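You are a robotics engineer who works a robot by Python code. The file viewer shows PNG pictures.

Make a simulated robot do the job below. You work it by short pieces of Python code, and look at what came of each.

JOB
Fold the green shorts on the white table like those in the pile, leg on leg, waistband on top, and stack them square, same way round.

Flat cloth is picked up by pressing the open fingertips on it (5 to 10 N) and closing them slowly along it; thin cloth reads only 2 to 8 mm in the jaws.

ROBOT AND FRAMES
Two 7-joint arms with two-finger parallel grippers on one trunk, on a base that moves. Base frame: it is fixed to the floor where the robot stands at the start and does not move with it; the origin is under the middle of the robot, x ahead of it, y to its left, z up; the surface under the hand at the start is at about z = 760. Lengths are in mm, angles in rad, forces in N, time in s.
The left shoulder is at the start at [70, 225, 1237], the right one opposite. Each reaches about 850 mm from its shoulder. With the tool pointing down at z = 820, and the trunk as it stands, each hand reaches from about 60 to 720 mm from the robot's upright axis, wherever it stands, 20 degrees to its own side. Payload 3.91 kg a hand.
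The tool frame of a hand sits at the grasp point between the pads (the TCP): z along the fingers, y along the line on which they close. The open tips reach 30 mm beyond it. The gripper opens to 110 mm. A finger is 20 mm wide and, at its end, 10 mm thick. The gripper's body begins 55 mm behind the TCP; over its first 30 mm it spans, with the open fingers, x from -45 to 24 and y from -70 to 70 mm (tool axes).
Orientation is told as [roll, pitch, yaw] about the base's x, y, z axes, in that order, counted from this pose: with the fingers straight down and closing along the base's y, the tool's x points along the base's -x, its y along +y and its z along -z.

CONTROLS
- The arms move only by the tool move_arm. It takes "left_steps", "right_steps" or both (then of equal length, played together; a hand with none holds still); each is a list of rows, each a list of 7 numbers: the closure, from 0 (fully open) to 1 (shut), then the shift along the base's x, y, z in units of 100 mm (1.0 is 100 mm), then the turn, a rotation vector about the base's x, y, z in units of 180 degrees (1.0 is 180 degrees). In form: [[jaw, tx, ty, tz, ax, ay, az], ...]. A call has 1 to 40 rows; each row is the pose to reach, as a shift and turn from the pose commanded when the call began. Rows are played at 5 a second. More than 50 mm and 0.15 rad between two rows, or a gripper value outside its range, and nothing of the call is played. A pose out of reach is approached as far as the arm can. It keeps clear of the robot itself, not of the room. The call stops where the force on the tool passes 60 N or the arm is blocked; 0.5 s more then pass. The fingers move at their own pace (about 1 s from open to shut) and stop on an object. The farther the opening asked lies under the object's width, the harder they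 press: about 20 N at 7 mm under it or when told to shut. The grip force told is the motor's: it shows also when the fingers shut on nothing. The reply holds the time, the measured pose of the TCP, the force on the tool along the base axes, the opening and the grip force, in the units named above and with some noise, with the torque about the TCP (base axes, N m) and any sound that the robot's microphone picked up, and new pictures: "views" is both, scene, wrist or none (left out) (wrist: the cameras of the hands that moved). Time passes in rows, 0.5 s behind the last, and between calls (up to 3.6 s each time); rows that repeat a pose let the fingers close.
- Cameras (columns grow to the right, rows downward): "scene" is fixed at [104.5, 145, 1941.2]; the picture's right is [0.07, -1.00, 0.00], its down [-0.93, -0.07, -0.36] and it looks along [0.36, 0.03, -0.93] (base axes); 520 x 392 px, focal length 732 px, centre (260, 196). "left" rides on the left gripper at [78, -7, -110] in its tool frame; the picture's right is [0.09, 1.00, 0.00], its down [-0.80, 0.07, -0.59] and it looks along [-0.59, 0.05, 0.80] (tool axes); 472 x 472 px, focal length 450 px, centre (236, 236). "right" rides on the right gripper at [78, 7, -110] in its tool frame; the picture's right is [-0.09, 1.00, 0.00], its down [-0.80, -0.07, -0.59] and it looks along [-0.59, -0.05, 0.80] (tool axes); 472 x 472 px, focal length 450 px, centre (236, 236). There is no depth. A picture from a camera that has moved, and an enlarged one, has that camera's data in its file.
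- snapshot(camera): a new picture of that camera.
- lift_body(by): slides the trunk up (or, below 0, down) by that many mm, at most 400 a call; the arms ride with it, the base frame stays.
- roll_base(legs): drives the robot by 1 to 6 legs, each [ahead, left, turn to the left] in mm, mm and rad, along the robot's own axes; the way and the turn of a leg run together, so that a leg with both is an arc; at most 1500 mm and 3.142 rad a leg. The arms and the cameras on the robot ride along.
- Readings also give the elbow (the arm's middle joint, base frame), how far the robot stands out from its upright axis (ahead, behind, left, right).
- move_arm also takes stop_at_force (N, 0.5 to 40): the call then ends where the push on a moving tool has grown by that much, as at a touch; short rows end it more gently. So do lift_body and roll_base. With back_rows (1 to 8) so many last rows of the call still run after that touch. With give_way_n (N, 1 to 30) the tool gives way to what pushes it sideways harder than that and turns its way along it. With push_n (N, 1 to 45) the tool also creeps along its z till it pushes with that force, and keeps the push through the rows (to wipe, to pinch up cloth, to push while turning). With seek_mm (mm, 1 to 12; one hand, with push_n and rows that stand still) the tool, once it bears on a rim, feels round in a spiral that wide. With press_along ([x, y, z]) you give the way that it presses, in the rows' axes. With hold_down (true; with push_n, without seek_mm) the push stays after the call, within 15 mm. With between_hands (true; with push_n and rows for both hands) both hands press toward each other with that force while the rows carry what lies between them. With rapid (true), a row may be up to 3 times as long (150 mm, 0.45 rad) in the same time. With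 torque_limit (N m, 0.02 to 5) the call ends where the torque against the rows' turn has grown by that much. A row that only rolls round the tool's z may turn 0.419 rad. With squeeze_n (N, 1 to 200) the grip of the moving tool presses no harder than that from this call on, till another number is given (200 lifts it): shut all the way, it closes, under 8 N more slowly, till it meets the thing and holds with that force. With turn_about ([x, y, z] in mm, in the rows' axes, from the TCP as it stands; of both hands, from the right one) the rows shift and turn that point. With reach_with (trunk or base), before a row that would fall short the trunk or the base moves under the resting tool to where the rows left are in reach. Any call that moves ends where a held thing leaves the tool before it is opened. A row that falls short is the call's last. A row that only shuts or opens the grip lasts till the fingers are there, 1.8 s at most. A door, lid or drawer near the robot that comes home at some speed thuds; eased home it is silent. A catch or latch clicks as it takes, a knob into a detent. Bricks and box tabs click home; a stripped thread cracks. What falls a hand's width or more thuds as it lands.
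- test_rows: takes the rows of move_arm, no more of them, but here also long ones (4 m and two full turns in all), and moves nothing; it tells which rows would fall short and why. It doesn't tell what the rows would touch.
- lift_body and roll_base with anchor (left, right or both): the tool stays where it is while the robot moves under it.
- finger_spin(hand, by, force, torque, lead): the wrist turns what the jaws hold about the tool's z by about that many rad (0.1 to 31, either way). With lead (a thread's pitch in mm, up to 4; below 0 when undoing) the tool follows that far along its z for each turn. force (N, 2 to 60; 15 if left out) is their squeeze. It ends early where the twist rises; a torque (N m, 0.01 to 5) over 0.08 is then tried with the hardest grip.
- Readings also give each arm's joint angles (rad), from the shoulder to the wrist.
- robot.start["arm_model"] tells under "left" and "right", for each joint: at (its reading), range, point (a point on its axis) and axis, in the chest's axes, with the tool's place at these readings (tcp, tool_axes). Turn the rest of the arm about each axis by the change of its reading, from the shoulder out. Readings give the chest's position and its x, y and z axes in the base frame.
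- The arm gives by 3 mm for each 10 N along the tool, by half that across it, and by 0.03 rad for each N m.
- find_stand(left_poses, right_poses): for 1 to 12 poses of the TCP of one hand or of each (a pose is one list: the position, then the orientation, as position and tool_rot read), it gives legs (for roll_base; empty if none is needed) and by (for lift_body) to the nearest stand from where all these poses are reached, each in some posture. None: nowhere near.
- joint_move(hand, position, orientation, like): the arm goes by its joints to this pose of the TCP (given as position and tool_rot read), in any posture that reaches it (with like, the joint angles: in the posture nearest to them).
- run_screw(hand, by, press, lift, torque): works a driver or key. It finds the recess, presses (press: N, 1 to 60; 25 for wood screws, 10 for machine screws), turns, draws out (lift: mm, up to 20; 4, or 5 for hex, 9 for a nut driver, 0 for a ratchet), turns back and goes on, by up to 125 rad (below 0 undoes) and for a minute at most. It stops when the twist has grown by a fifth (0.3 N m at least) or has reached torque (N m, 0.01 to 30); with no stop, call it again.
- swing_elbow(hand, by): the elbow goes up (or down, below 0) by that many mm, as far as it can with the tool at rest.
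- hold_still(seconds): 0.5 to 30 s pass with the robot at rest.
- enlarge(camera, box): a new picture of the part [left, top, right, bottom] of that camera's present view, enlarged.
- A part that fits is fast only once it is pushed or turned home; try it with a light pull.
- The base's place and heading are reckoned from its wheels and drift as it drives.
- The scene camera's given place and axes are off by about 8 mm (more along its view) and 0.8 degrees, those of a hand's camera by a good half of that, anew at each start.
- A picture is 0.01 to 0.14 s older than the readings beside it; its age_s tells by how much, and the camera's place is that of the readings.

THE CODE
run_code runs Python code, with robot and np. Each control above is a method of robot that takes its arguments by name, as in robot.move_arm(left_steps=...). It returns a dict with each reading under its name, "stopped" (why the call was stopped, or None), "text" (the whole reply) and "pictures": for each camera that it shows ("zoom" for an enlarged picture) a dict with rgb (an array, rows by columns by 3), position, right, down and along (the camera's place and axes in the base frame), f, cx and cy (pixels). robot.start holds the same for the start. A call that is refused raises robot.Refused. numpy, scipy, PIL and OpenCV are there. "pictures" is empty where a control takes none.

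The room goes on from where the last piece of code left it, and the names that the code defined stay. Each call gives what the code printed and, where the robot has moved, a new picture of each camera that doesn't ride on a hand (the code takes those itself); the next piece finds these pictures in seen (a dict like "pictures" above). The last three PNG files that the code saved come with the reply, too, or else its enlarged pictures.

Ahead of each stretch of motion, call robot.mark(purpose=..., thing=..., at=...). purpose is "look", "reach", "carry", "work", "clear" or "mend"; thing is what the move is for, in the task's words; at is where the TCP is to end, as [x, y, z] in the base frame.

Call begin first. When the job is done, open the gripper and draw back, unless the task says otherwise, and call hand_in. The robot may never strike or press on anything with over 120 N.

Request:
begin()

```text
The code runs in /workdir/runs/start0.
time: 0.0
left_position: [393.5, 328.7, 1032.8]
left_tool_rot: [0.002, -0.002, -0.004]
left_contact_force: [0.0, 0.0, 0.0]
left_moment: [0.0, 0.0, 0.0]
left_width: 110.0
left_gripper_force: 0.1
left_joint angles: [-0.374, 2.18, 0.319, 2.15, -1.143, 0.393, 2.447]
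left_elbow: [152.0, 467.0, 1395.0]
right_position: [307.5, -11.4, 1047.4]
right_tool_rot: [0.0, 0.0, 0.0]
right_contact_force: [0.0, 0.0, 0.0]
right_moment: [0.0, 0.0, 0.0]
right_width: 110.0
right_gripper_force: 0.0
right_joint angles: [2.635, 0.108, -2.178, 2.271, -0.565, 0.564, -2.588]
right_elbow: [225.0, -241.0, 1494.0]
trunk travel left (down, up): [-732.0, 208.0]
robot x, y, heading: [2.9, 0.4, -0.003]
stands out: [440.0, 260.0, 550.0, 320.0]
chest position: [3.7, 1.9, 1236.9]
chest axes: [[1.0, 0.0, -0.003], [0.0, 1.0, -0.0015], [0.003, 0.0015, 1.0]]
at 0 s; pictures: scene
```

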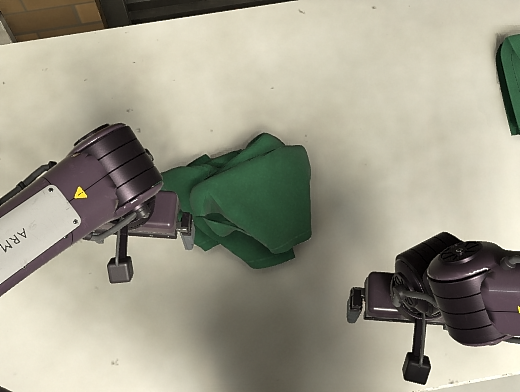

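```python
import numpy as np
from PIL import Image
print(robot.start.keys())
for c in ['scene','left','right']:
    r=robot.snapshot(camera=c)
    p=r['pictures'][c]
    print(c,{k:v for k,v in p.items() if k!='rgb'})
    Image.fromarray(p['rgb']).resize((p['rgb'].shape[1]*2,p['rgb'].shape[0]*2),Image.LANCZOS).save(f'{c}.png')
print(robot.start['arm_model'])
```

```text
dict_keys(['stopped', 'text', 'time', 'left_position', 'left_tool_rot', 'left_contact_force', 'left_moment', 'left_width', 'left_gripper_force', 'left_joint angles', 'left_elbow', 'right_position', 'right_tool_rot', 'right_contact_force', 'right_moment', 'right_width', 'right_gripper_force', 'right_joint angles', 'right_elbow', 'trunk travel left (down, up)', 'robot x, y, heading', 'stands out', 'chest position', 'chest axes', 'pictures', 'arm_model'])
scene {'position': array([ 104.5,  145. , 1941.2]), 'right': array([ 0.073 , -0.9973,  0.    ]), 'down': array([-0.9294, -0.0681, -0.3628]), 'along': array([ 0.3618,  0.0265, -0.9319]), 'f': 731.5, 'cx': 260.0, 'cy': 196.0, 'age_s': 0.039}
left {'position': array([ 314.9,  322.6, 1141.4]), 'right': array([-0.0862,  0.9963,  0.0012]), 'down': array([0.7991, 0.0684, 0.5973]), 'along': array([ 0.5949,  0.0524, -0.802 ]), 'f': 450.5, 'cx': 236.0, 'cy': 236.0, 'age_s': 0.043}
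right {'position': array([ 229.9,   -3.8, 1156.4]), 'right': array([0.0857, 0.9963, 0.001 ]), 'down': array([ 0.8009, -0.0695,  0.5948]), 'along': array([ 0.5927, -0.0502, -0.8038]), 'f': 450.5, 'cx': 236.0, 'cy': 236.0, 'age_s': 0.031}
{'left': {'at': [-0.37402, 2.17974, 0.31974, 2.15077, -1.14337, 0.39183, 2.44713], 'range': [[-1.15192, 2.96706], [-0.40143, 2.56563], [-2.56563, 2.56563], [0.03491, 2.51327], [-1.46608, 1.46608], [-2.00713, 2.00713], [-3.00197, 3.00197]], 'point': [[66.3, 153.1, 0.6], [66.3, 223.1, 0.7], [84.9, 296.8, 48.8], [148.0, 465.3, 159.0], [363.0, 306.3, 58.5], [385.7, 324.8, -10.6], [386.1, 325.0, -65.6]], 'axis': [[0.0, -1.0, -0.0015], [0.932, 0.0006, -0.3625], [-0.2074, -0.8194, -0.5344], [0.0107, 0.5443, -0.8388], [-0.7095, -0.5869, -0.39], [-0.6368, 0.7711, -0.002], [-0.008, -0.004, 1.0]], 'slides': [False, False, False, False, False, False, False], 'tcp': [387.2, 325.5, -200.6], 'tool_axes': [[-1.0, 0.0041, -0.008], [0.0041, 1.0, 0.0041], [0.008, 0.004, -1.0]]}, 'right': {'at': [2.63545, 0.10856, -2.178, 2.27067, -0.56566, 0.56374, -2.58867], 'range': [[-1.15192, 2.96706], [-0.40143, 2.56563], [-2.56563, 2.56563], [0.03491, 2.51327], [-1.46608, 1.46608], [-2.00713, 2.00713], [-3.00197, 3.00197]], 'point': [[66.3, -156.9, 0.2], [66.3, -226.9, 0.0], [109.4, -236.8, 78.4], [220.9, -243.5, 257.4], [265.6, -36.4, 65.6], [300.0, -15.2, 2.5], [300.3, -15.0, -52.5]], 'axis': [[0.0, -1.0, -0.0015], [0.8761, 0.0007, -0.4822], [0.4794, -0.1097, 0.8707], [-0.6896, 0.5665, 0.451], [0.7163, 0.4421, 0.5399], [-0.5252, 0.851, -0.0002], [0.0056, 0.0033, -1.0]], 'slides': [False, False, False, False, False, False, False], 'tcp': [301.1, -14.6, -187.5], 'tool_axes': [[-1.0, 0.0, -0.0056], [0.0, 1.0, 0.0033], [0.0056, 0.0033, -1.0]]}}
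at 0 s; pictures: scene.png, left.png, right.png
```

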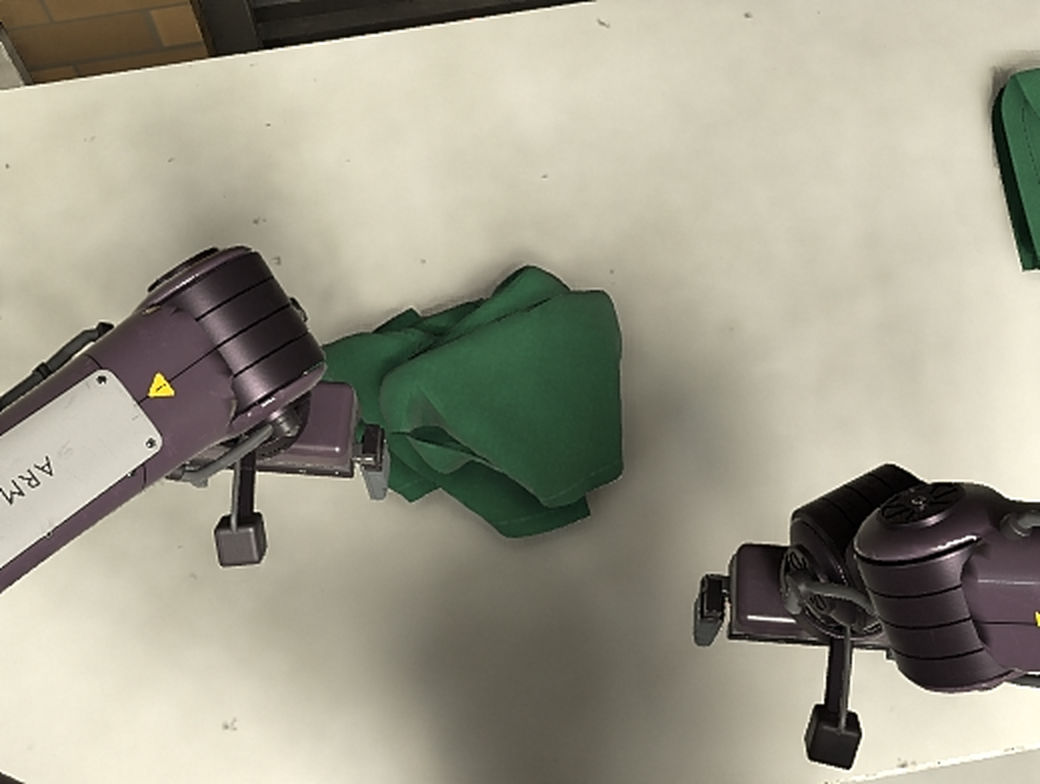

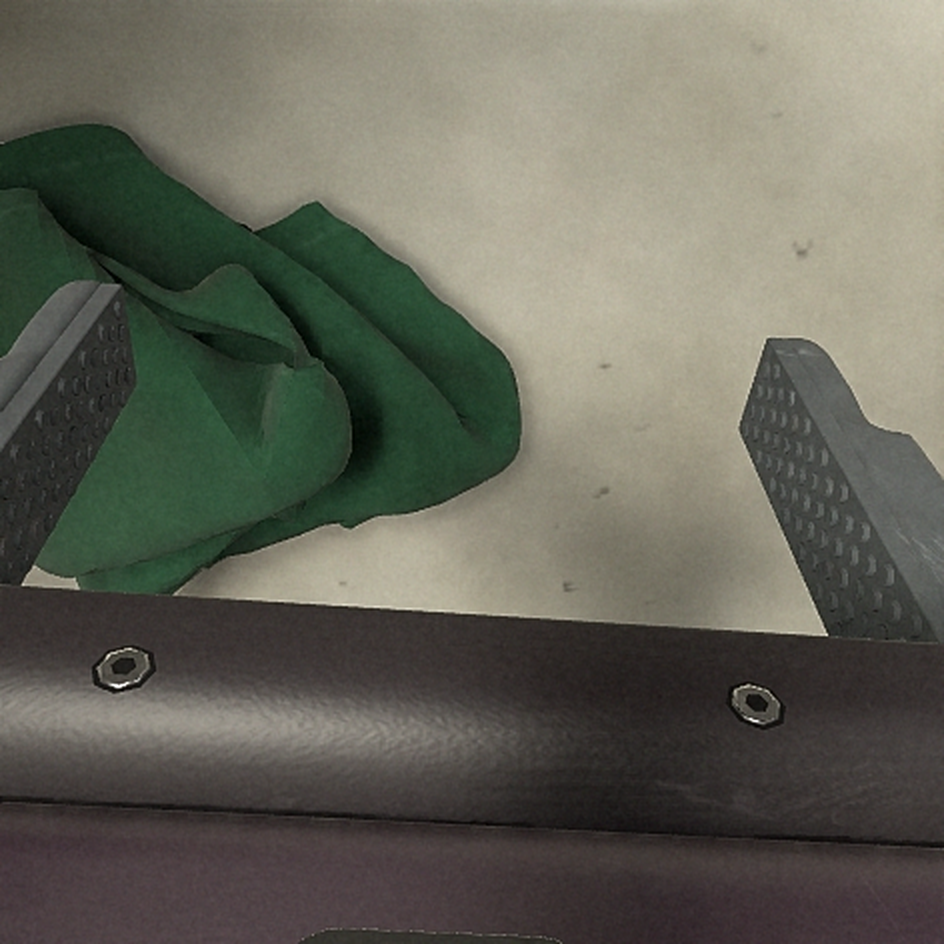

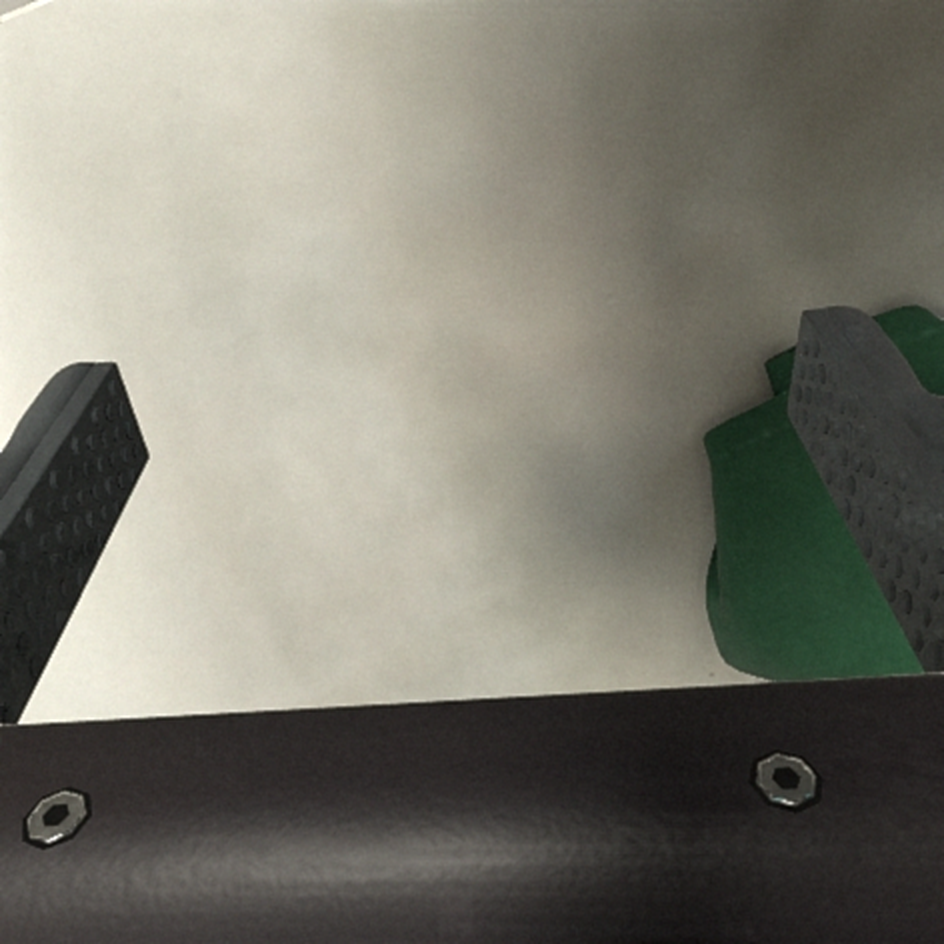

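```python
def ray(p,u,v):
    d=np.array(p['along'])+np.array(p['right'])*(u-p['cx'])/p['f']+np.array(p['down'])*(v-p['cy'])/p['f']
    return np.array(p['position']),d
def px2w(p,u,v,z=760):
    o,d=ray(p,u,v); t=(z-o[2])/d[2]; return o+t*d
def w2px(p,P):
    d=np.array(P,float)-np.array(p['position'])
    zz=d@np.array(p['along'])
    return np.array([p['cx']+p['f']*(d@np.array(p['right']))/zz,p['cy']+p['f']*(d@np.array(p['down']))/zz])
S=robot.snapshot(camera='scene')['pictures']['scene']
for n,(u,v) in dict(tl=(0,0),tr=(520,0),bl=(0,392),br=(520,392),far1=(0,45),far2=(297,0),near1=(412,392),near2=(520,373),pile1=(497,55),pile2=(510,134),sh1=(311,170),sh2=(256,268),sh3=(165,175),sh4=(265,133)).items():
    print(n,px2w(S,u,v).round())
r=robot.enlarge(camera='scene',box=[150,110,330,290]); z=r['pictures']['zoom']; print(z['rgb'].shape, {k:v for k,v in z.items() if k!='rgb'})
Image.fromarray(z['rgb']).resize((1000,1000),Image.LANCZOS).save('a.png')
r=robot.enlarge(camera='scene',box=[410,25,520,145]); z=r['pictures']['zoom']; print(z['rgb'].shape)
Image.fromarray(z['rgb']).resize((z['rgb'].shape[1]*2,z['rgb'].shape[0]*2),Image.LANCZOS).save('b.png')
```

```text
tl [932. 710. 760.]
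tr [1006. -293.  760.]
bl [204. 561. 760.]
br [ 264. -252.  760.]
far1 [832. 689. 760.]
far2 [974. 137. 760.]
near1 [251. -83. 760.]
near2 [ 293. -254.  760.]
pile1 [ 878. -243.  760.]
pile2 [ 715. -259.  760.]
sh1 [619.  93. 760.]
sh2 [434. 176. 760.]
sh3 [590. 347. 760.]
sh4 [685. 179. 760.]
(392, 520, 3) {'position': array([ 104.5,  145. , 1941.2]), 'right': array([ 0.073 , -0.9973,  0.    ]), 'down': array([-0.9294, -0.0681, -0.3628]), 'along': array([ 0.3618,  0.0265, -0.9319]), 'f': 1593.0, 'cx': 303.6, 'cy': 187.3, 'age_s': 0.039}
(392, 520, 3)
at 0 s; pictures: a.png, b.png
```

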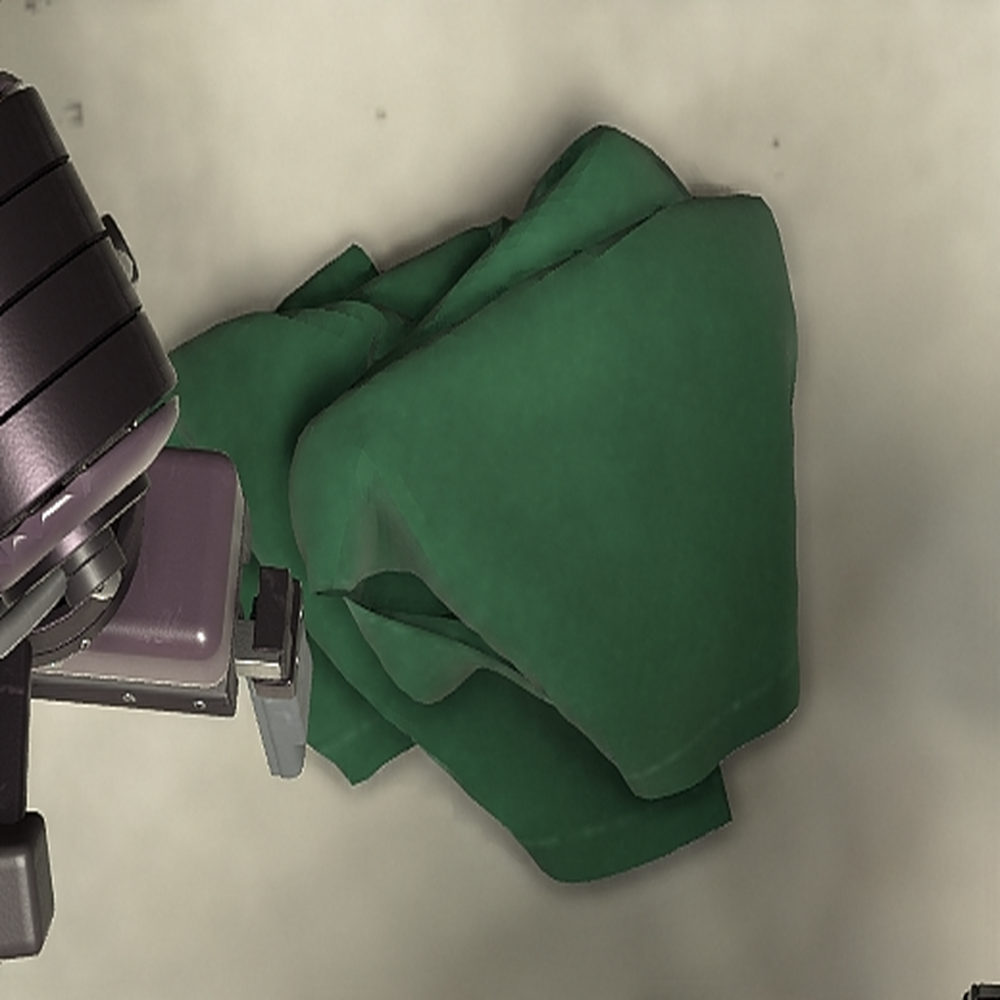

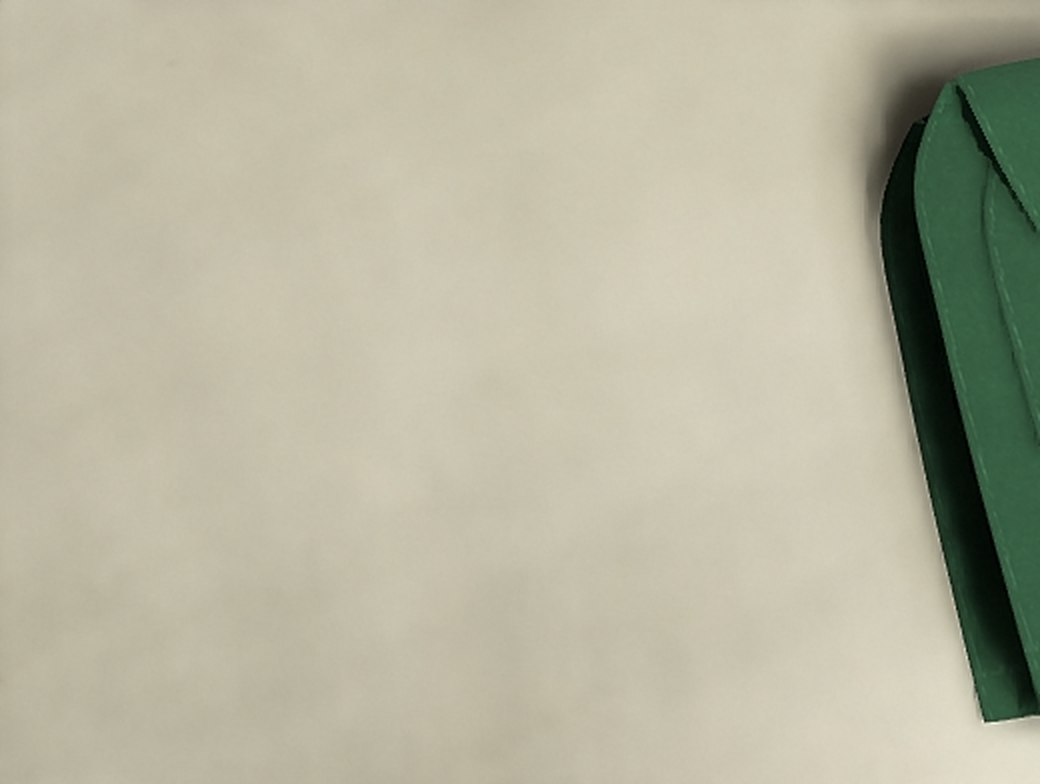

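```python
from scipy.spatial.transform import Rotation as Rot, Slerp
from scipy.interpolate import PchipInterpolator
import cv2
R0=np.diag([-1.,1,-1])
def rpy(r=0,p=0,y=0): return Rot.from_euler('xyz',[r,p,y])
def D(*a): return np.radians(a) if len(a)>1 else np.radians(a[0])
last=dict(robot.start)
cmd={h:dict(p=np.array(last[h+'_position'],float),R=rpy(*last[h+'_tool_rot']),j=0.0) for h in('left','right')}
def sync(h,r=None):
    r=r or last
    cmd[h]['p']=np.array(r[h+'_position'],float); cmd[h]['R']=rpy(*r[h+'_tool_rot'])
def dense(h,wps,smooth=True):
    # wps: list of (pos,R or None,jaw or None); returns function of s in [0,1] and 'length' in rows at full pace
    P=[cmd[h]['p']];Rs=[cmd[h]['R']];J=[cmd[h]['j']]
    for w in wps:
        P.append(np.array(w[0],float) if w[0] is not None else P[-1]); Rs.append(w[1] if w[1] is not None else Rs[-1]); J.append(w[2] if w[2] is not None else J[-1])
    return np.array(P),Rs,np.array(J)
def plan(left=None,right=None,step=40,astep=0.12,n=None,ease=True,hold=0):
    hs={h:dense(h,w) for h,w in(('left',left),('right',right)) if w}
    m=len(next(iter(hs.values()))[0])-1
    seg=np.zeros(m)
    for h,(P,Rs,J) in hs.items():
        assert len(P)-1==m
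        for i in range(m):
            seg[i]=max(seg[i],np.linalg.norm(P[i+1]-P[i])/step,(Rs[i+1]*Rs[i].inv()).magnitude()/astep,0.2)
    T=np.r_[0,np.cumsum(seg)]; L=T[-1]
    N=n or int(np.ceil(L+(2 if ease else 0)))
    while True:
        if ease and N>3:
            v=np.ones(N); v[0]=v[-1]=0.35
            if N>5: v[1]=v[-2]=0.75
        else: v=np.ones(N)
        s=np.cumsum(v)/v.sum()*L; s[-1]=L
        out={};ok=True
        for h,(P,Rs,J) in hs.items():
            pp=PchipInterpolator(T,P)(s) if m>1 else P[0]+np.outer(s/L,P[1]-P[0])
            rr=Slerp(T,Rot.concatenate(Rs))(np.clip(s,0,L)); jj=np.interp(s,T,J)
            dp=np.linalg.norm(np.diff(np.vstack([P[0],pp]),axis=0),axis=1).max()
            ra=Rot.concatenate([Rs[0],rr]); da=(ra[1:]*ra[:-1].inv()).magnitude().max()
            if dp>49 or da>0.148: ok=False
            rows=[[float(np.clip(jj[i],0,1)),*((pp[i]-P[0])/100).tolist(),*((rr[i]*Rs[0].inv()).as_rotvec()/np.pi).tolist()] for i in range(N)]
            rows+= [rows[-1]]*hold
            out[h]=(rows,dict(p=P[-1].copy(),R=Rs[-1],j=float(J[-1])))
        if ok: return out
        N+=1
def show(r,hs=('left','right')):
    print('t',r['time'],'stopped',r['stopped'])
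    for h in hs: print(' ',h,r[h+'_position'],np.degrees(r[h+'_tool_rot']).round(1),'F',r[h+'_contact_force'],'w',r[h+'_width'],'g',r[h+'_gripper_force'],'q',r[h+'_joint angles'],'elb',r[h+'_elbow'])
def test(left=None,right=None,**k):
    o=plan(left,right,**k)
    r=robot.test_rows(**{h+'_steps':v[0] for h,v in o.items()})
    print(r['text'])
    return r
def go(left=None,right=None,step=40,astep=0.12,n=None,ease=True,hold=0,verbose=False,**kw):
    global last
    o=plan(left,right,step,astep,n,ease,hold)
    r=robot.move_arm(**{h+'_steps':v[0] for h,v in o.items()},**kw)
    last=r
    for h,v in o.items():
        cmd[h]=v[1]
        err=np.linalg.norm(np.array(r[h+'_position'])-cmd[h]['p'])
        if r['stopped'] or 'push_n' in kw or err>6:
            print('resync',h,'err',round(err,1)); sync(h,r)
    show(r,list(o.keys()))
    if verbose or r['stopped']: print(r['text'])
    return r
def save(p,name,k=2):
    a=p['rgb'] if isinstance(p,dict) else p
    Image.fromarray(a).resize((int(a.shape[1]*k),int(a.shape[0]*k)),Image.LANCZOS).save(name)
def snap(c): return robot.snapshot(camera=c)['pictures'][c]
def zoom(c,box): return robot.enlarge(camera=c,box=[int(b) for b in box])['pictures']['zoom']
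test(right=[([600,-330,1080],rpy(0,0,0),0)])
test(right=[([620,-330,1080],rpy(0,D(10),0),0)])
print(robot.find_stand(right_poses=[[800,-350,830,0,0,0]],left_poses=[[800,-250,830,0,0,0]]))
```

```text
right hand would fall short: row 5, 6, 7, 8, 9, 10, 11, 12, 13 (row 5: joint 3, 7 at its end (1 is at the shoulder); short by 22.0 mm and 0.0 rad; another posture of the arm reaches the last pose; with reach_with the robot looks for a place from which the rows are in reach)
right hand would fall short: row 5, 6, 7, 8, 9, 10, 11, 12, 13, 14 (row 5: joint 3, 7 at its end (1 is at the shoulder); short by 18.0 mm and 0.0 rad; the last pose is in reach with the trunk moved by 100.0 mm; with reach_with the robot looks for a place from which the rows are in reach)
{'stopped': None, 'text': 'legs: [[300.0, -300.0, 0.0]]\nby: 0.0', 'legs': [[300.0, -300.0, 0.0]], 'by': 0.0, 'pictures': {}}
at 0 s; pictures: scene
```

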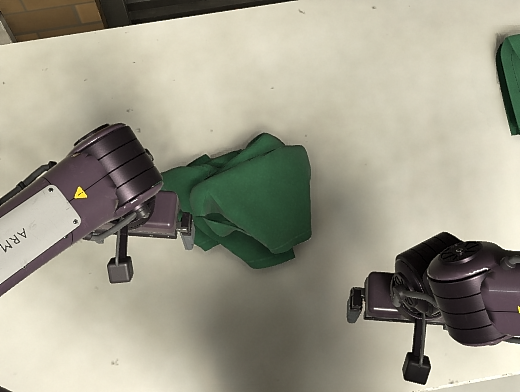

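```python
def enh(a,g=0.6,gain=1.25):
    a=a.astype(float)/255
    return (np.clip(a**g*gain,0,1)*255).astype(np.uint8)
def enhg(a):
    # contrast stretch on green cloth
    f=a.astype(float); m=(f[...,1]>f[...,0]*1.25)&(f[...,1]>f[...,2]*1.1)
    g=f.sum(2)
    cl=cv2.createCLAHE(clipLimit=4,tileGridSize=(6,6))
    lab=cv2.cvtColor(a,cv2.COLOR_RGB2LAB); lab[...,0]=cl.apply(lab[...,0])
    return cv2.cvtColor(lab,cv2.COLOR_LAB2RGB)
z=zoom('left',[0,50,270,320]); save(enhg(z['rgb']),'a.png',2.2)
z=zoom('scene',[160,125,250,193]); z2=zoom('scene',[230,125,320,193]); z3=zoom('scene',[170,190,260,258]); z4=zoom('scene',[230,205,320,273])
save(np.vstack([np.hstack([enhg(z['rgb']),enhg(z2['rgb'])]),np.hstack([enhg(z3['rgb']),enhg(z4['rgb'])])]),'b.png',1.3)
z=zoom('right',[330,130,472,350]); save(enhg(z['rgb']),'c.png',2)
```

```text
at 0 s; pictures: a.png, b.png, c.png
```

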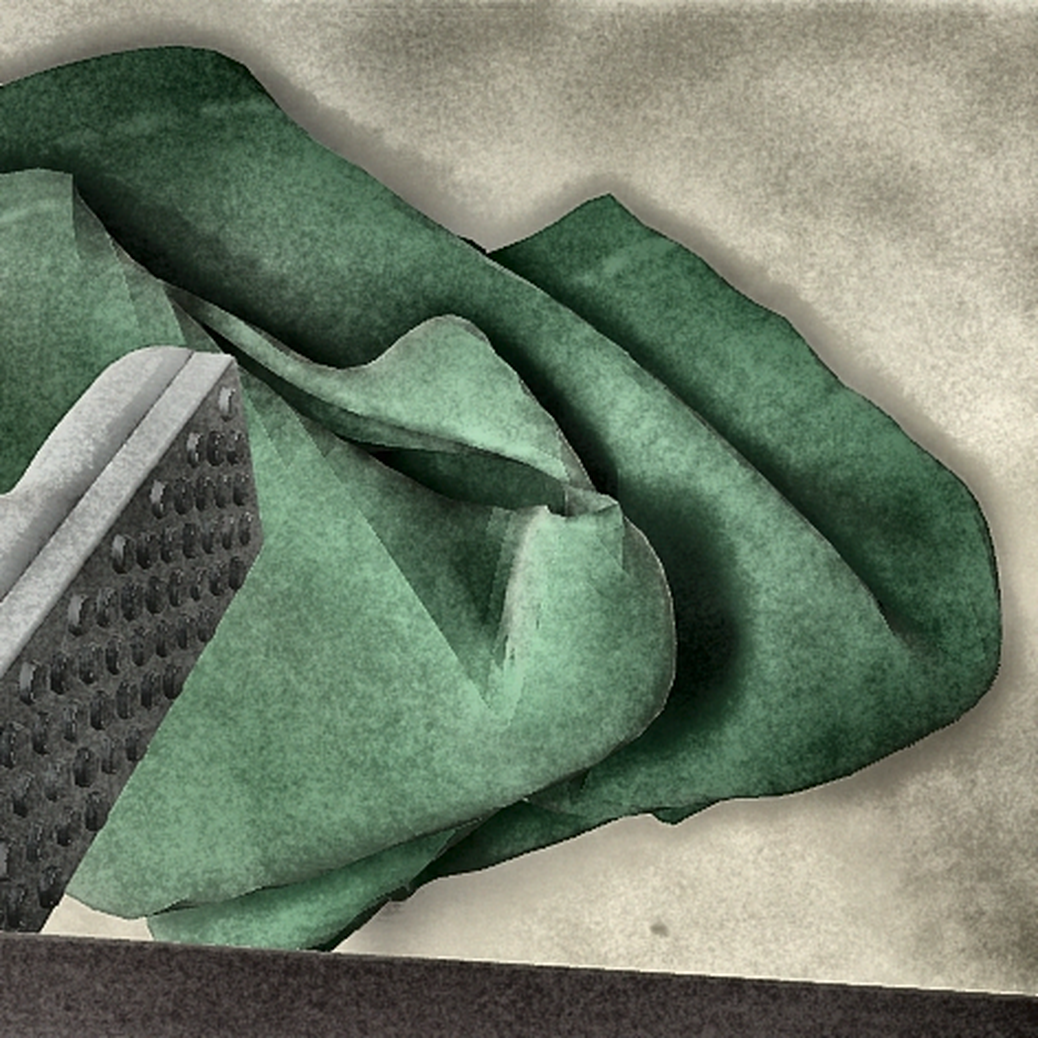

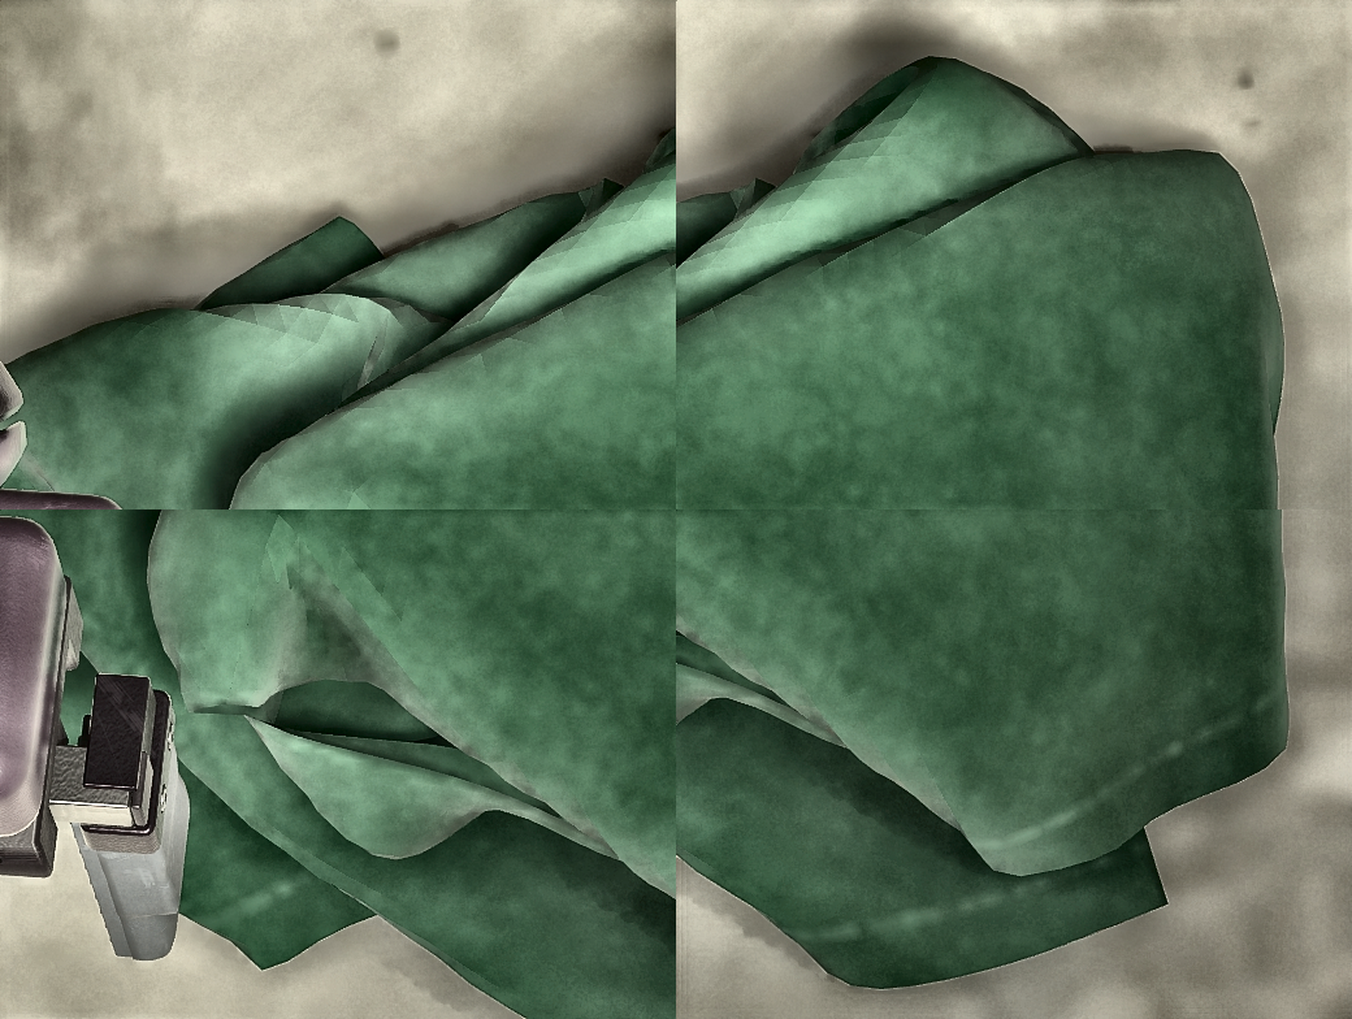

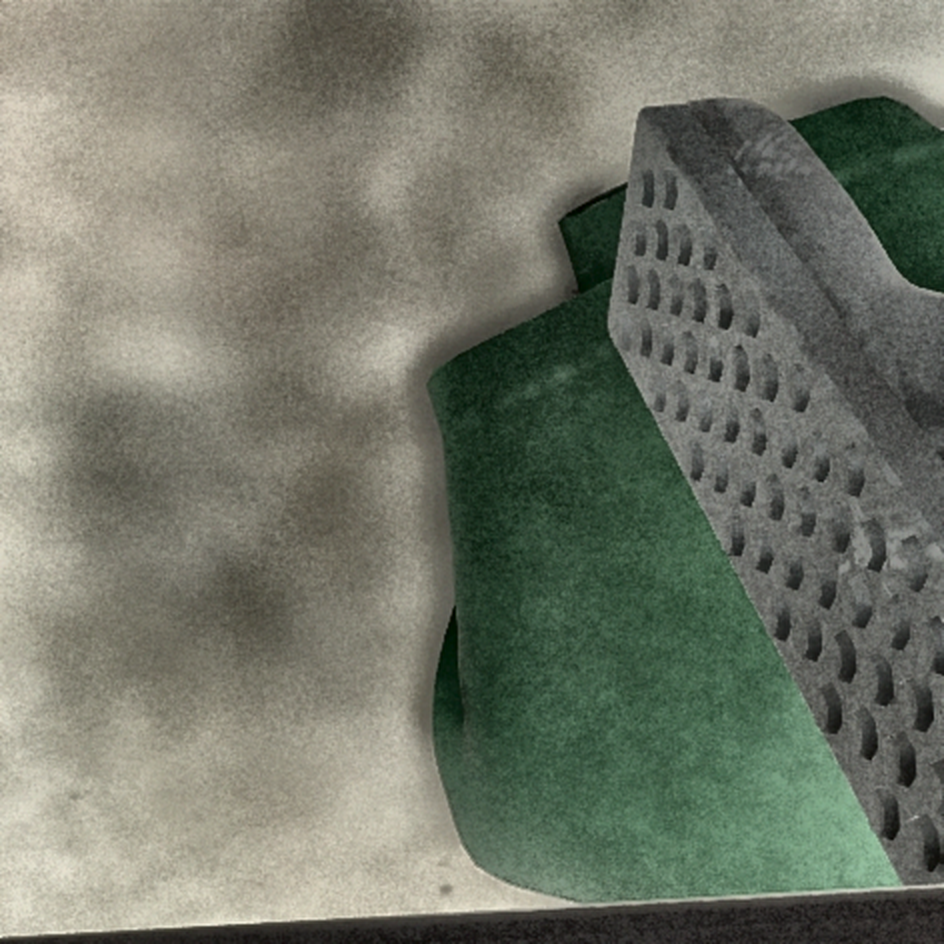

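```python
AM=robot.start['arm_model']
def fk(h,q,chest=None):
    m=AM[h]; R=np.eye(3); t=np.zeros(3); pts=[];axs=[]
    for i in range(7):
        a=np.array(m['axis'][i]); a/=np.linalg.norm(a); p=np.array(m['point'][i])
        pts.append(R@p+t); axs.append(R@a)
        Ri=Rot.from_rotvec(a*(q[i]-m['at'][i])).as_matrix()
        t=R@(p-Ri@p)+t; R=R@Ri
    P=R@np.array(m['tcp'])+t; A=R@np.array(m['tool_axes']).T
    cp,cR=chest or (np.array(last['chest position']),np.array(last['chest axes']).T)
    return cR@P+cp, cR@A, np.array(pts)@cR.T+cp, np.array(axs)@cR.T
def ik(h,P,R,q0,chest=None,it=150):
    lo,hi=np.array(AM[h]['range']).T; q=np.array(q0,float); A=R.as_matrix()@R0
    mid=(lo+hi)/2
    for k in range(it):
        p,a,pts,axs=fk(h,q,chest)
        e=np.r_[(np.array(P)-p)/300,Rot.from_matrix(A@a.T).as_rotvec()]
        if np.linalg.norm(e)<1e-3 and k>25: break
        J=np.vstack([np.cross(axs,p-pts).T/300,axs.T])
        x=(q-mid)/((hi-lo)/2); g=-x**5*0.15
        Jp=J.T@np.linalg.inv(J@J.T+1e-3*np.eye(6))
        dq=Jp@e+((np.eye(7)-Jp@J)@g if k<it-20 else 0)
        s=np.abs(dq).max()
        if s>0.3: dq*=0.3/s
        q=np.clip(q+dq,lo+0.02,hi-0.02)
    p,a,pts,axs=fk(h,q,chest)
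    return q,np.linalg.norm(p-P),Rot.from_matrix(A@a.T).magnitude(),pts[3]
for h in('left','right'):
    print(fk(h,last[h+'_joint angles'])[0],last[h+'_position'])
np.set_printoptions(precision=2,suppress=True,linewidth=160)
for h,P in(('right',[600,-330,1080]),('right',[500,0,800]),('right',[450,130,800]),('left',[500,350,800]),('left',[450,130,800])):
    for yaw in(0,-45,-90,-135,180,135,90,45):
        best=None
        for q7 in(-2,0,2):
            q0=np.array([0.5,1.2,0,1.8,0,0.5,q7])
            q,e,a,el=ik(h,P,rpy(0,0,D(yaw)),q0)
            if best is None or e+a*300<best[1]+best[2]*300-0.5: best=(q,e,a,el)
        print(h,P,yaw,best[0],round(best[1],1),round(best[2],3),best[3].round())
```

```text
[ 390.27782158  327.21389911 1034.60221869] [393.5, 328.7, 1032.8]
[ 303.85379077  -12.99327443 1048.24280006] [307.5, -11.4, 1047.4]
right [600, -330, 1080] 0 [-1.03  2.55  0.78  1.08 -1.37  0.64  2.01] 28.7 0.075 [ 296. -382. 1358.]
right [600, -330, 1080] -45 [-1.06  2.55  0.85  1.06 -1.42  0.59  2.76] 23.9 0.06 [ 300. -381. 1352.]
right [600, -330, 1080] -90 [ 2.19  0.47 -2.53  1.14 -1.22  0.76 -2.61] 0.1 0.0 [ 301. -350. 1382.]
right [600, -330, 1080] -135 [ 2.11  0.52 -2.34  1.07 -1.38  0.63 -1.93] 0.0 0.0 [ 307. -362. 1362.]
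right [600, -330, 1080] 180 [ 2.07  0.54 -2.26  1.04 -1.44  0.57 -1.18] 0.0 0.0 [ 309. -366. 1353.]
right [600, -330, 1080] 135 [ 2.15  0.49 -2.44  1.1  -1.3   0.7  -0.31] 0.1 0.0 [ 304. -356. 1373.]
right [600, -330, 1080] 90 [ 2.08  0.54 -2.27  1.04 -1.43  0.58  0.39] 0.0 0.0 [ 309. -365. 1354.]
right [600, -330, 1080] 45 [-1.02  2.55  0.76  1.09 -1.35  0.65  1.23] 30.2 0.08 [ 295. -382. 1360.]
right [500, 0, 800] 0 [ 0.35 -0.16 -0.56  1.31  0.43 -1.7   0.15] 0.0 0.0 [ 187. -167.  966.]
right [500, 0, 800] -45 [ 1.63 -0.07 -2.36  1.24 -0.82  0.3  -2.52] 0.1 0.0 [ 368. -189. 1242.]
right [500, 0, 800] -90 [ 1.43  0.05 -1.98  1.15 -1.13  0.04 -2.01] 0.0 0.0 [ 366. -222. 1186.]
right [500, 0, 800] -135 [ 1.29  0.09 -1.74  1.09 -1.27 -0.16 -1.36] 0.0 0.0 [ 358. -232. 1150.]
right [500, 0, 800] 180 [ 1.51  0.01 -2.12  1.18 -1.03  0.14 -0.35] 0.1 0.0 [ 369. -212. 1207.]
right [500, 0, 800] 135 [ 0.34 -0.19 -0.33  1.3  -0.5  -1.7  -1.49] 0.0 0.0 [ 186. -161.  967.]
right [500, 0, 800] 90 [ 0.45 -0.21 -0.67  1.16  1.08 -1.71 -1.97] 0.0 0.0 [ 210. -152.  981.]
right [500, 0, 800] 45 [ 2.05 -0.38 -2.55  1.43  0.11  0.64 -2.98] 238.7 0.525 [ 321. -103. 1348.]
right [450, 130, 800] 0 [ 0.4  -0.37 -0.79  1.09  0.59 -1.64  0.26] 0.0 0.0 [ 189. -104.  989.]
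right [450, 130, 800] -45 [ 1.49 -0.38 -2.21  0.97 -1.01  0.27 -2.48] 0.1 0.0 [ 341. -100. 1204.]
right [450, 130, 800] -90 [ 1.32 -0.31 -1.9   0.86 -1.23 -0.02 -1.93] 0.1 0.0 [ 339. -115. 1162.]
right [450, 130, 800] -135 [ 1.22 -0.29 -1.7   0.81 -1.32 -0.22 -1.27] 0.0 0.0 [ 334. -121. 1138.]
right [450, 130, 800] 180 [ 1.37 -0.33 -1.99  0.89 -1.18  0.06 -0.3 ] 0.1 0.0 [ 341. -112. 1173.]
right [450, 130, 800] 135 [ 0.37 -0.33 -0.68  1.16 -0.02 -1.65 -1.59] 0.0 0.0 [ 187. -116.  982.]
right [450, 130, 800] 90 [ 0.4  -0.38 -0.79  1.08  0.67 -1.63 -1.38] 0.0 0.0 [ 190. -101.  991.]
right [450, 130, 800] 45 [ 1.87 -0.38 -2.55  1.14 -0.1   0.69 -2.98] 116.5 0.615 [ 337. -103. 1303.]
left [500, 350, 800] 0 [ 0.82  0.85 -0.95  1.25 -1.43 -0.44  1.78] 0.1 0.0 [ 231.  441. 1103.]
left [500, 350, 800] -45 [-1.13  2.55  0.26  1.5  -0.44  0.34  1.75] 68.9 0.129 [ 306.  389. 1326.]
left [500, 350, 800] -90 [ 0.24  0.04  0.36  1.49 -0.31 -1.74 -1.63] 0.0 0.0 [161. 244. 951.]
left [500, 350, 800] -135 [ 1.47  0.89 -2.02  1.37 -1.04  0.04 -0.27] 0.0 0.0 [ 272.  446. 1208.]
left [500, 350, 800] 180 [-1.13  2.55  0.26  1.5  -0.44  0.34 -0.61] 68.9 0.129 [ 306.  389. 1326.]
left [500, 350, 800] 135 [ 0.23  0.05  0.32  1.5  -0.16 -1.74  2.19] 0.0 0.0 [158. 246. 950.]
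left [500, 350, 800] 90 [ 1.69  0.79 -2.4   1.42 -0.84  0.18 -2.47] 0.2 0.0 [ 292.  428. 1248.]
left [500, 350, 800] 45 [-1.13  2.55  0.26  1.5  -0.44  0.34 -2.96] 68.5 0.129 [ 306.  389. 1326.]
left [450, 130, 800] 0 [ 0.04 -0.04 -0.19  1.72 -0.16 -1.77  0.35] 0.0 0.0 [103. 209. 939.]
left [450, 130, 800] -45 [-1.13  2.55  0.69  1.77 -0.72  0.06  2.12] 150.4 0.328 [ 308.  383. 1332.]
left [450, 130, 800] -90 [ 0.14  0.1  -0.48  1.67  0.72 -1.8  -1.8 ] 0.0 0.0 [128. 246. 943.]
left [450, 130, 800] -135 [ 0.09 -0.18  0.04  1.65 -0.86 -1.82 -1.54] 0.0 0.0 [116. 171. 945.]
left [450, 130, 800] 180 [ 1.63  0.42 -2.26  1.65 -0.9   0.01 -0.36] 0.2 0.0 [ 351.  332. 1241.]
left [450, 130, 800] 135 [ 0.15  0.11 -0.5   1.67  0.77 -1.81  2.09] 0.0 0.0 [131. 248. 944.]
left [450, 130, 800] 90 [ 1.43  0.52 -1.96  1.61 -1.11 -0.14 -2.06] 0.0 0.0 [ 336.  359. 1192.]
left [450, 130, 800] 45 [ 1.78  0.27 -2.51  1.68 -0.68  0.12 -2.56] 0.2 0.0 [ 359.  294. 1282.]
at 0 s; pictures: none, as the robot has not moved
```

```python
CAM={'left':dict(p=[78,-7,-110],right=[0.0857,0.9963,0],down=[-0.8009,0.0695,-0.5948],along=[-0.5927,0.0502,0.8038]),
     'right':dict(p=[78,7,-110],right=[-0.0857,0.9963,0],down=[-0.8009,-0.0695,-0.5948],along=[-0.5927,-0.0502,0.8038])}
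def camat(h,P,R):
    A=R.as_matrix()@R0; c=CAM[h]
    return dict(position=np.array(P)+A@np.array(c['p']),right=A@np.array(c['right']),down=A@np.array(c['down']),along=A@np.array(c['along']),f=450.5,cx=236,cy=236)
def ori(yaw,tilt=0,roll=0):
    # yaw deg; tilt deg: fingers swing toward the direction that the camera looks
    return Rot.from_euler('z',D(yaw))*Rot.from_euler('y',-D(tilt))*Rot.from_euler('x',D(roll))
pile=[(878,-243,780),(715,-259,780),(930,-460,780),(765,-480,780)]
for P,yaw,t in(([620,-180,1080],-55,10),([640,-200,1060],-55,10),([660,-220,1080],-60,5)):
    c=camat('right',P,ori(yaw,t)); print([w2px(c,q).round() for q in pile])
    test(right=[(P,ori(yaw,t),0)])
```

```text
[array([412., 146.]), array([276.,  88.]), array([323., 274.]), array([213., 243.])]
every row is in reach
[array([419., 135.]), array([271.,  70.]), array([323., 273.]), array([206., 240.])]
every row is in reach
[array([427., 115.]), array([271.,  58.]), array([345., 272.]), array([221., 243.])]
every row is in reach
at 0 s; pictures: scene
```

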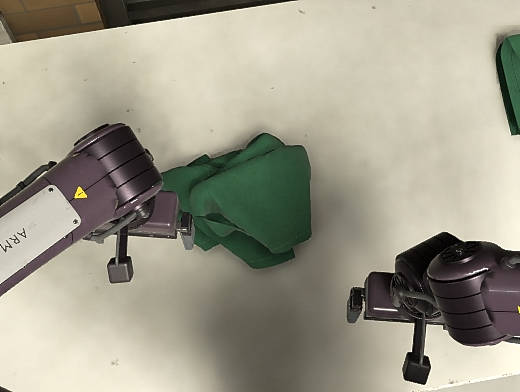

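```python
robot.mark(purpose='look',thing='pile of folded shorts',at=[655,-200,1080])
r=go(right=[([655,-200,1080],ori(-50,8),0)],views='wrist')
PILE1=snap('right'); save(PILE1,'a.png')
print({k:v for k,v in PILE1.items() if k!='rgb'})
```

```text
t 3.0 stopped None
  right [654.6, -199.6, 1079.9] [ -0.2  -8.1 -50.1] F [-0.9, -0.9, 0.0] w 110.0 g 0.0 q [2.128, 0.113, -2.546, 1.009, -1.103, 0.785, -3.007] elb [333.0, -248.0, 1381.0]
{'position': array([ 601. , -123. , 1176.7]), 'right': array([0.82, 0.57, 0.01]), 'down': array([ 0.4 , -0.59,  0.7 ]), 'along': array([ 0.41, -0.57, -0.71]), 'f': 450.5, 'cx': 236.0, 'cy': 236.0, 'age_s': 0.024}
at 3 s; pictures: scene, a.png
```

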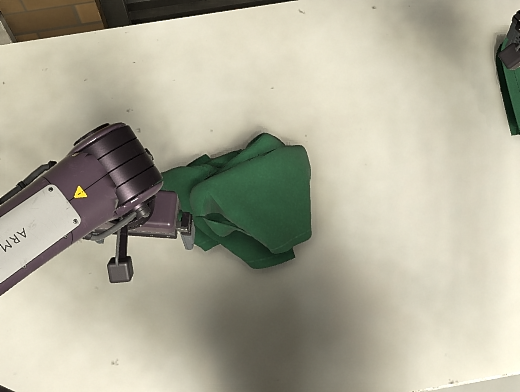

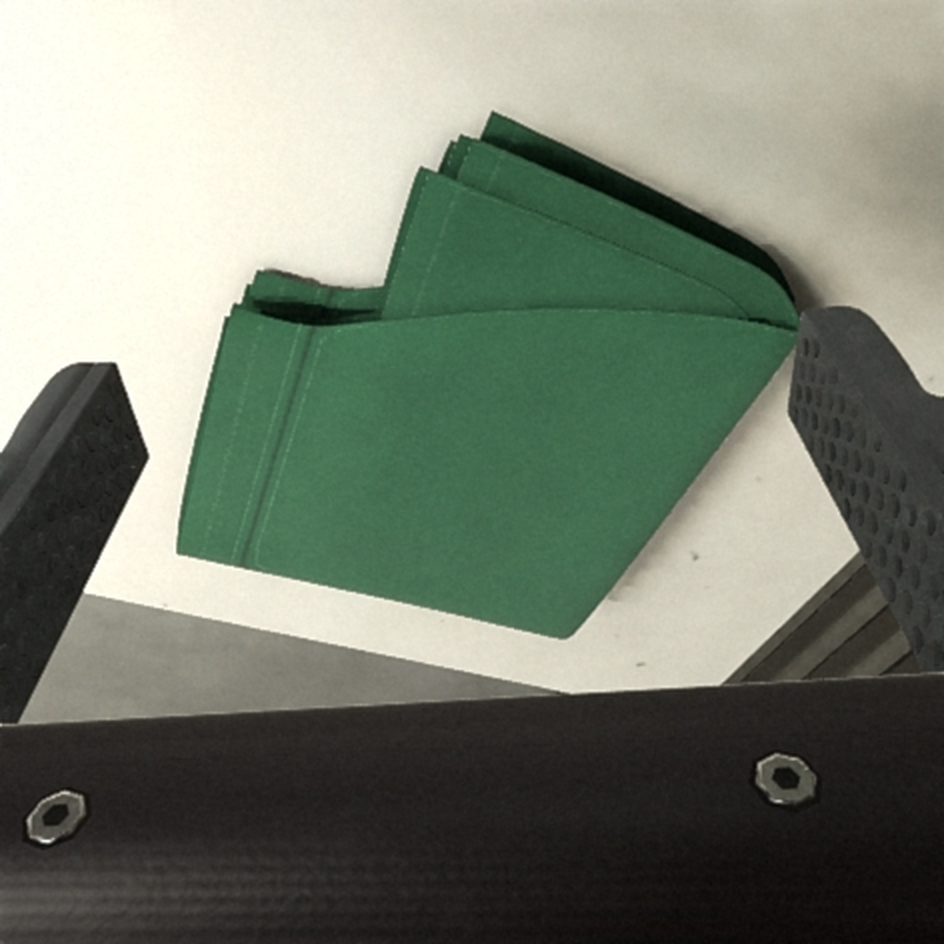

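```python
def top(p,x0,x1,y0,y1,z=760,res=1.0,grid=50,img=None):
    # top view: up=+x, left=+y
    xs=np.arange(x1,x0,-res); ys=np.arange(y1,y0,-res)
    X,Y=np.meshgrid(xs,ys,indexing='ij')
    d=np.stack([X,Y,np.full_like(X,z)],-1)-np.array(p['position'])
    zz=d@np.array(p['along'])
    u=p['cx']+p['f']*(d@np.array(p['right']))/zz; v=p['cy']+p['f']*(d@np.array(p['down']))/zz
    a=cv2.remap(p['rgb'] if img is None else img,(u-0.5).astype(np.float32),(v-0.5).astype(np.float32),cv2.INTER_CUBIC)
    a=np.ascontiguousarray(a)
    if grid:
        b=a.copy()
        for x in np.arange(np.ceil(x0/grid)*grid,x1,grid):
            r_=int((x1-x)/res); cv2.line(b,(0,r_),(a.shape[1],r_),(255,0,0),1)
        for y in np.arange(np.ceil(y0/grid)*grid,y1,grid):
            c_=int((y1-y)/res); cv2.line(b,(c_,0),(c_,a.shape[0]),(255,0,0),1)
        a=cv2.addWeighted(a,0.72,b,0.28,0)
        for x in np.arange(np.ceil(x0/grid)*grid,x1,grid):
            cv2.putText(a,str(int(x)),(2,int((x1-x)/res)-2),0,0.45,(0,0,255),1,cv2.LINE_AA)
        for y in np.arange(np.ceil(y0/grid)*grid,y1,grid):
            cv2.putText(a,str(int(y)),(int((y1-y)/res)+2,12),0,0.45,(0,0,255),1,cv2.LINE_AA)
    return a
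PILE1z=zoom('right',[75,20,415,360]); 
save(top(PILE1z,560,1000,-620,-180,z=785,res=0.45),'a.png',1)
z=zoom('right',[95,40,275,220]); save(enhg(z['rgb']),'b.png',2.2)
z=zoom('right',[250,40,420,210]); save(enhg(z['rgb']),'c.png',2.2)
for n,(u,v) in dict(a=(85,594),b=(570,694),c=(720,685),d=(858,555)).items(): print(n,px2w(PILE1,u/2,v/2,760).round())
```

```text
a [ 676. -725.  760.]
b [1064. -629.  760.]
c [1161. -546.  760.]
d [1118. -369.  760.]
at 3 s; pictures: a.png, b.png, c.png
```

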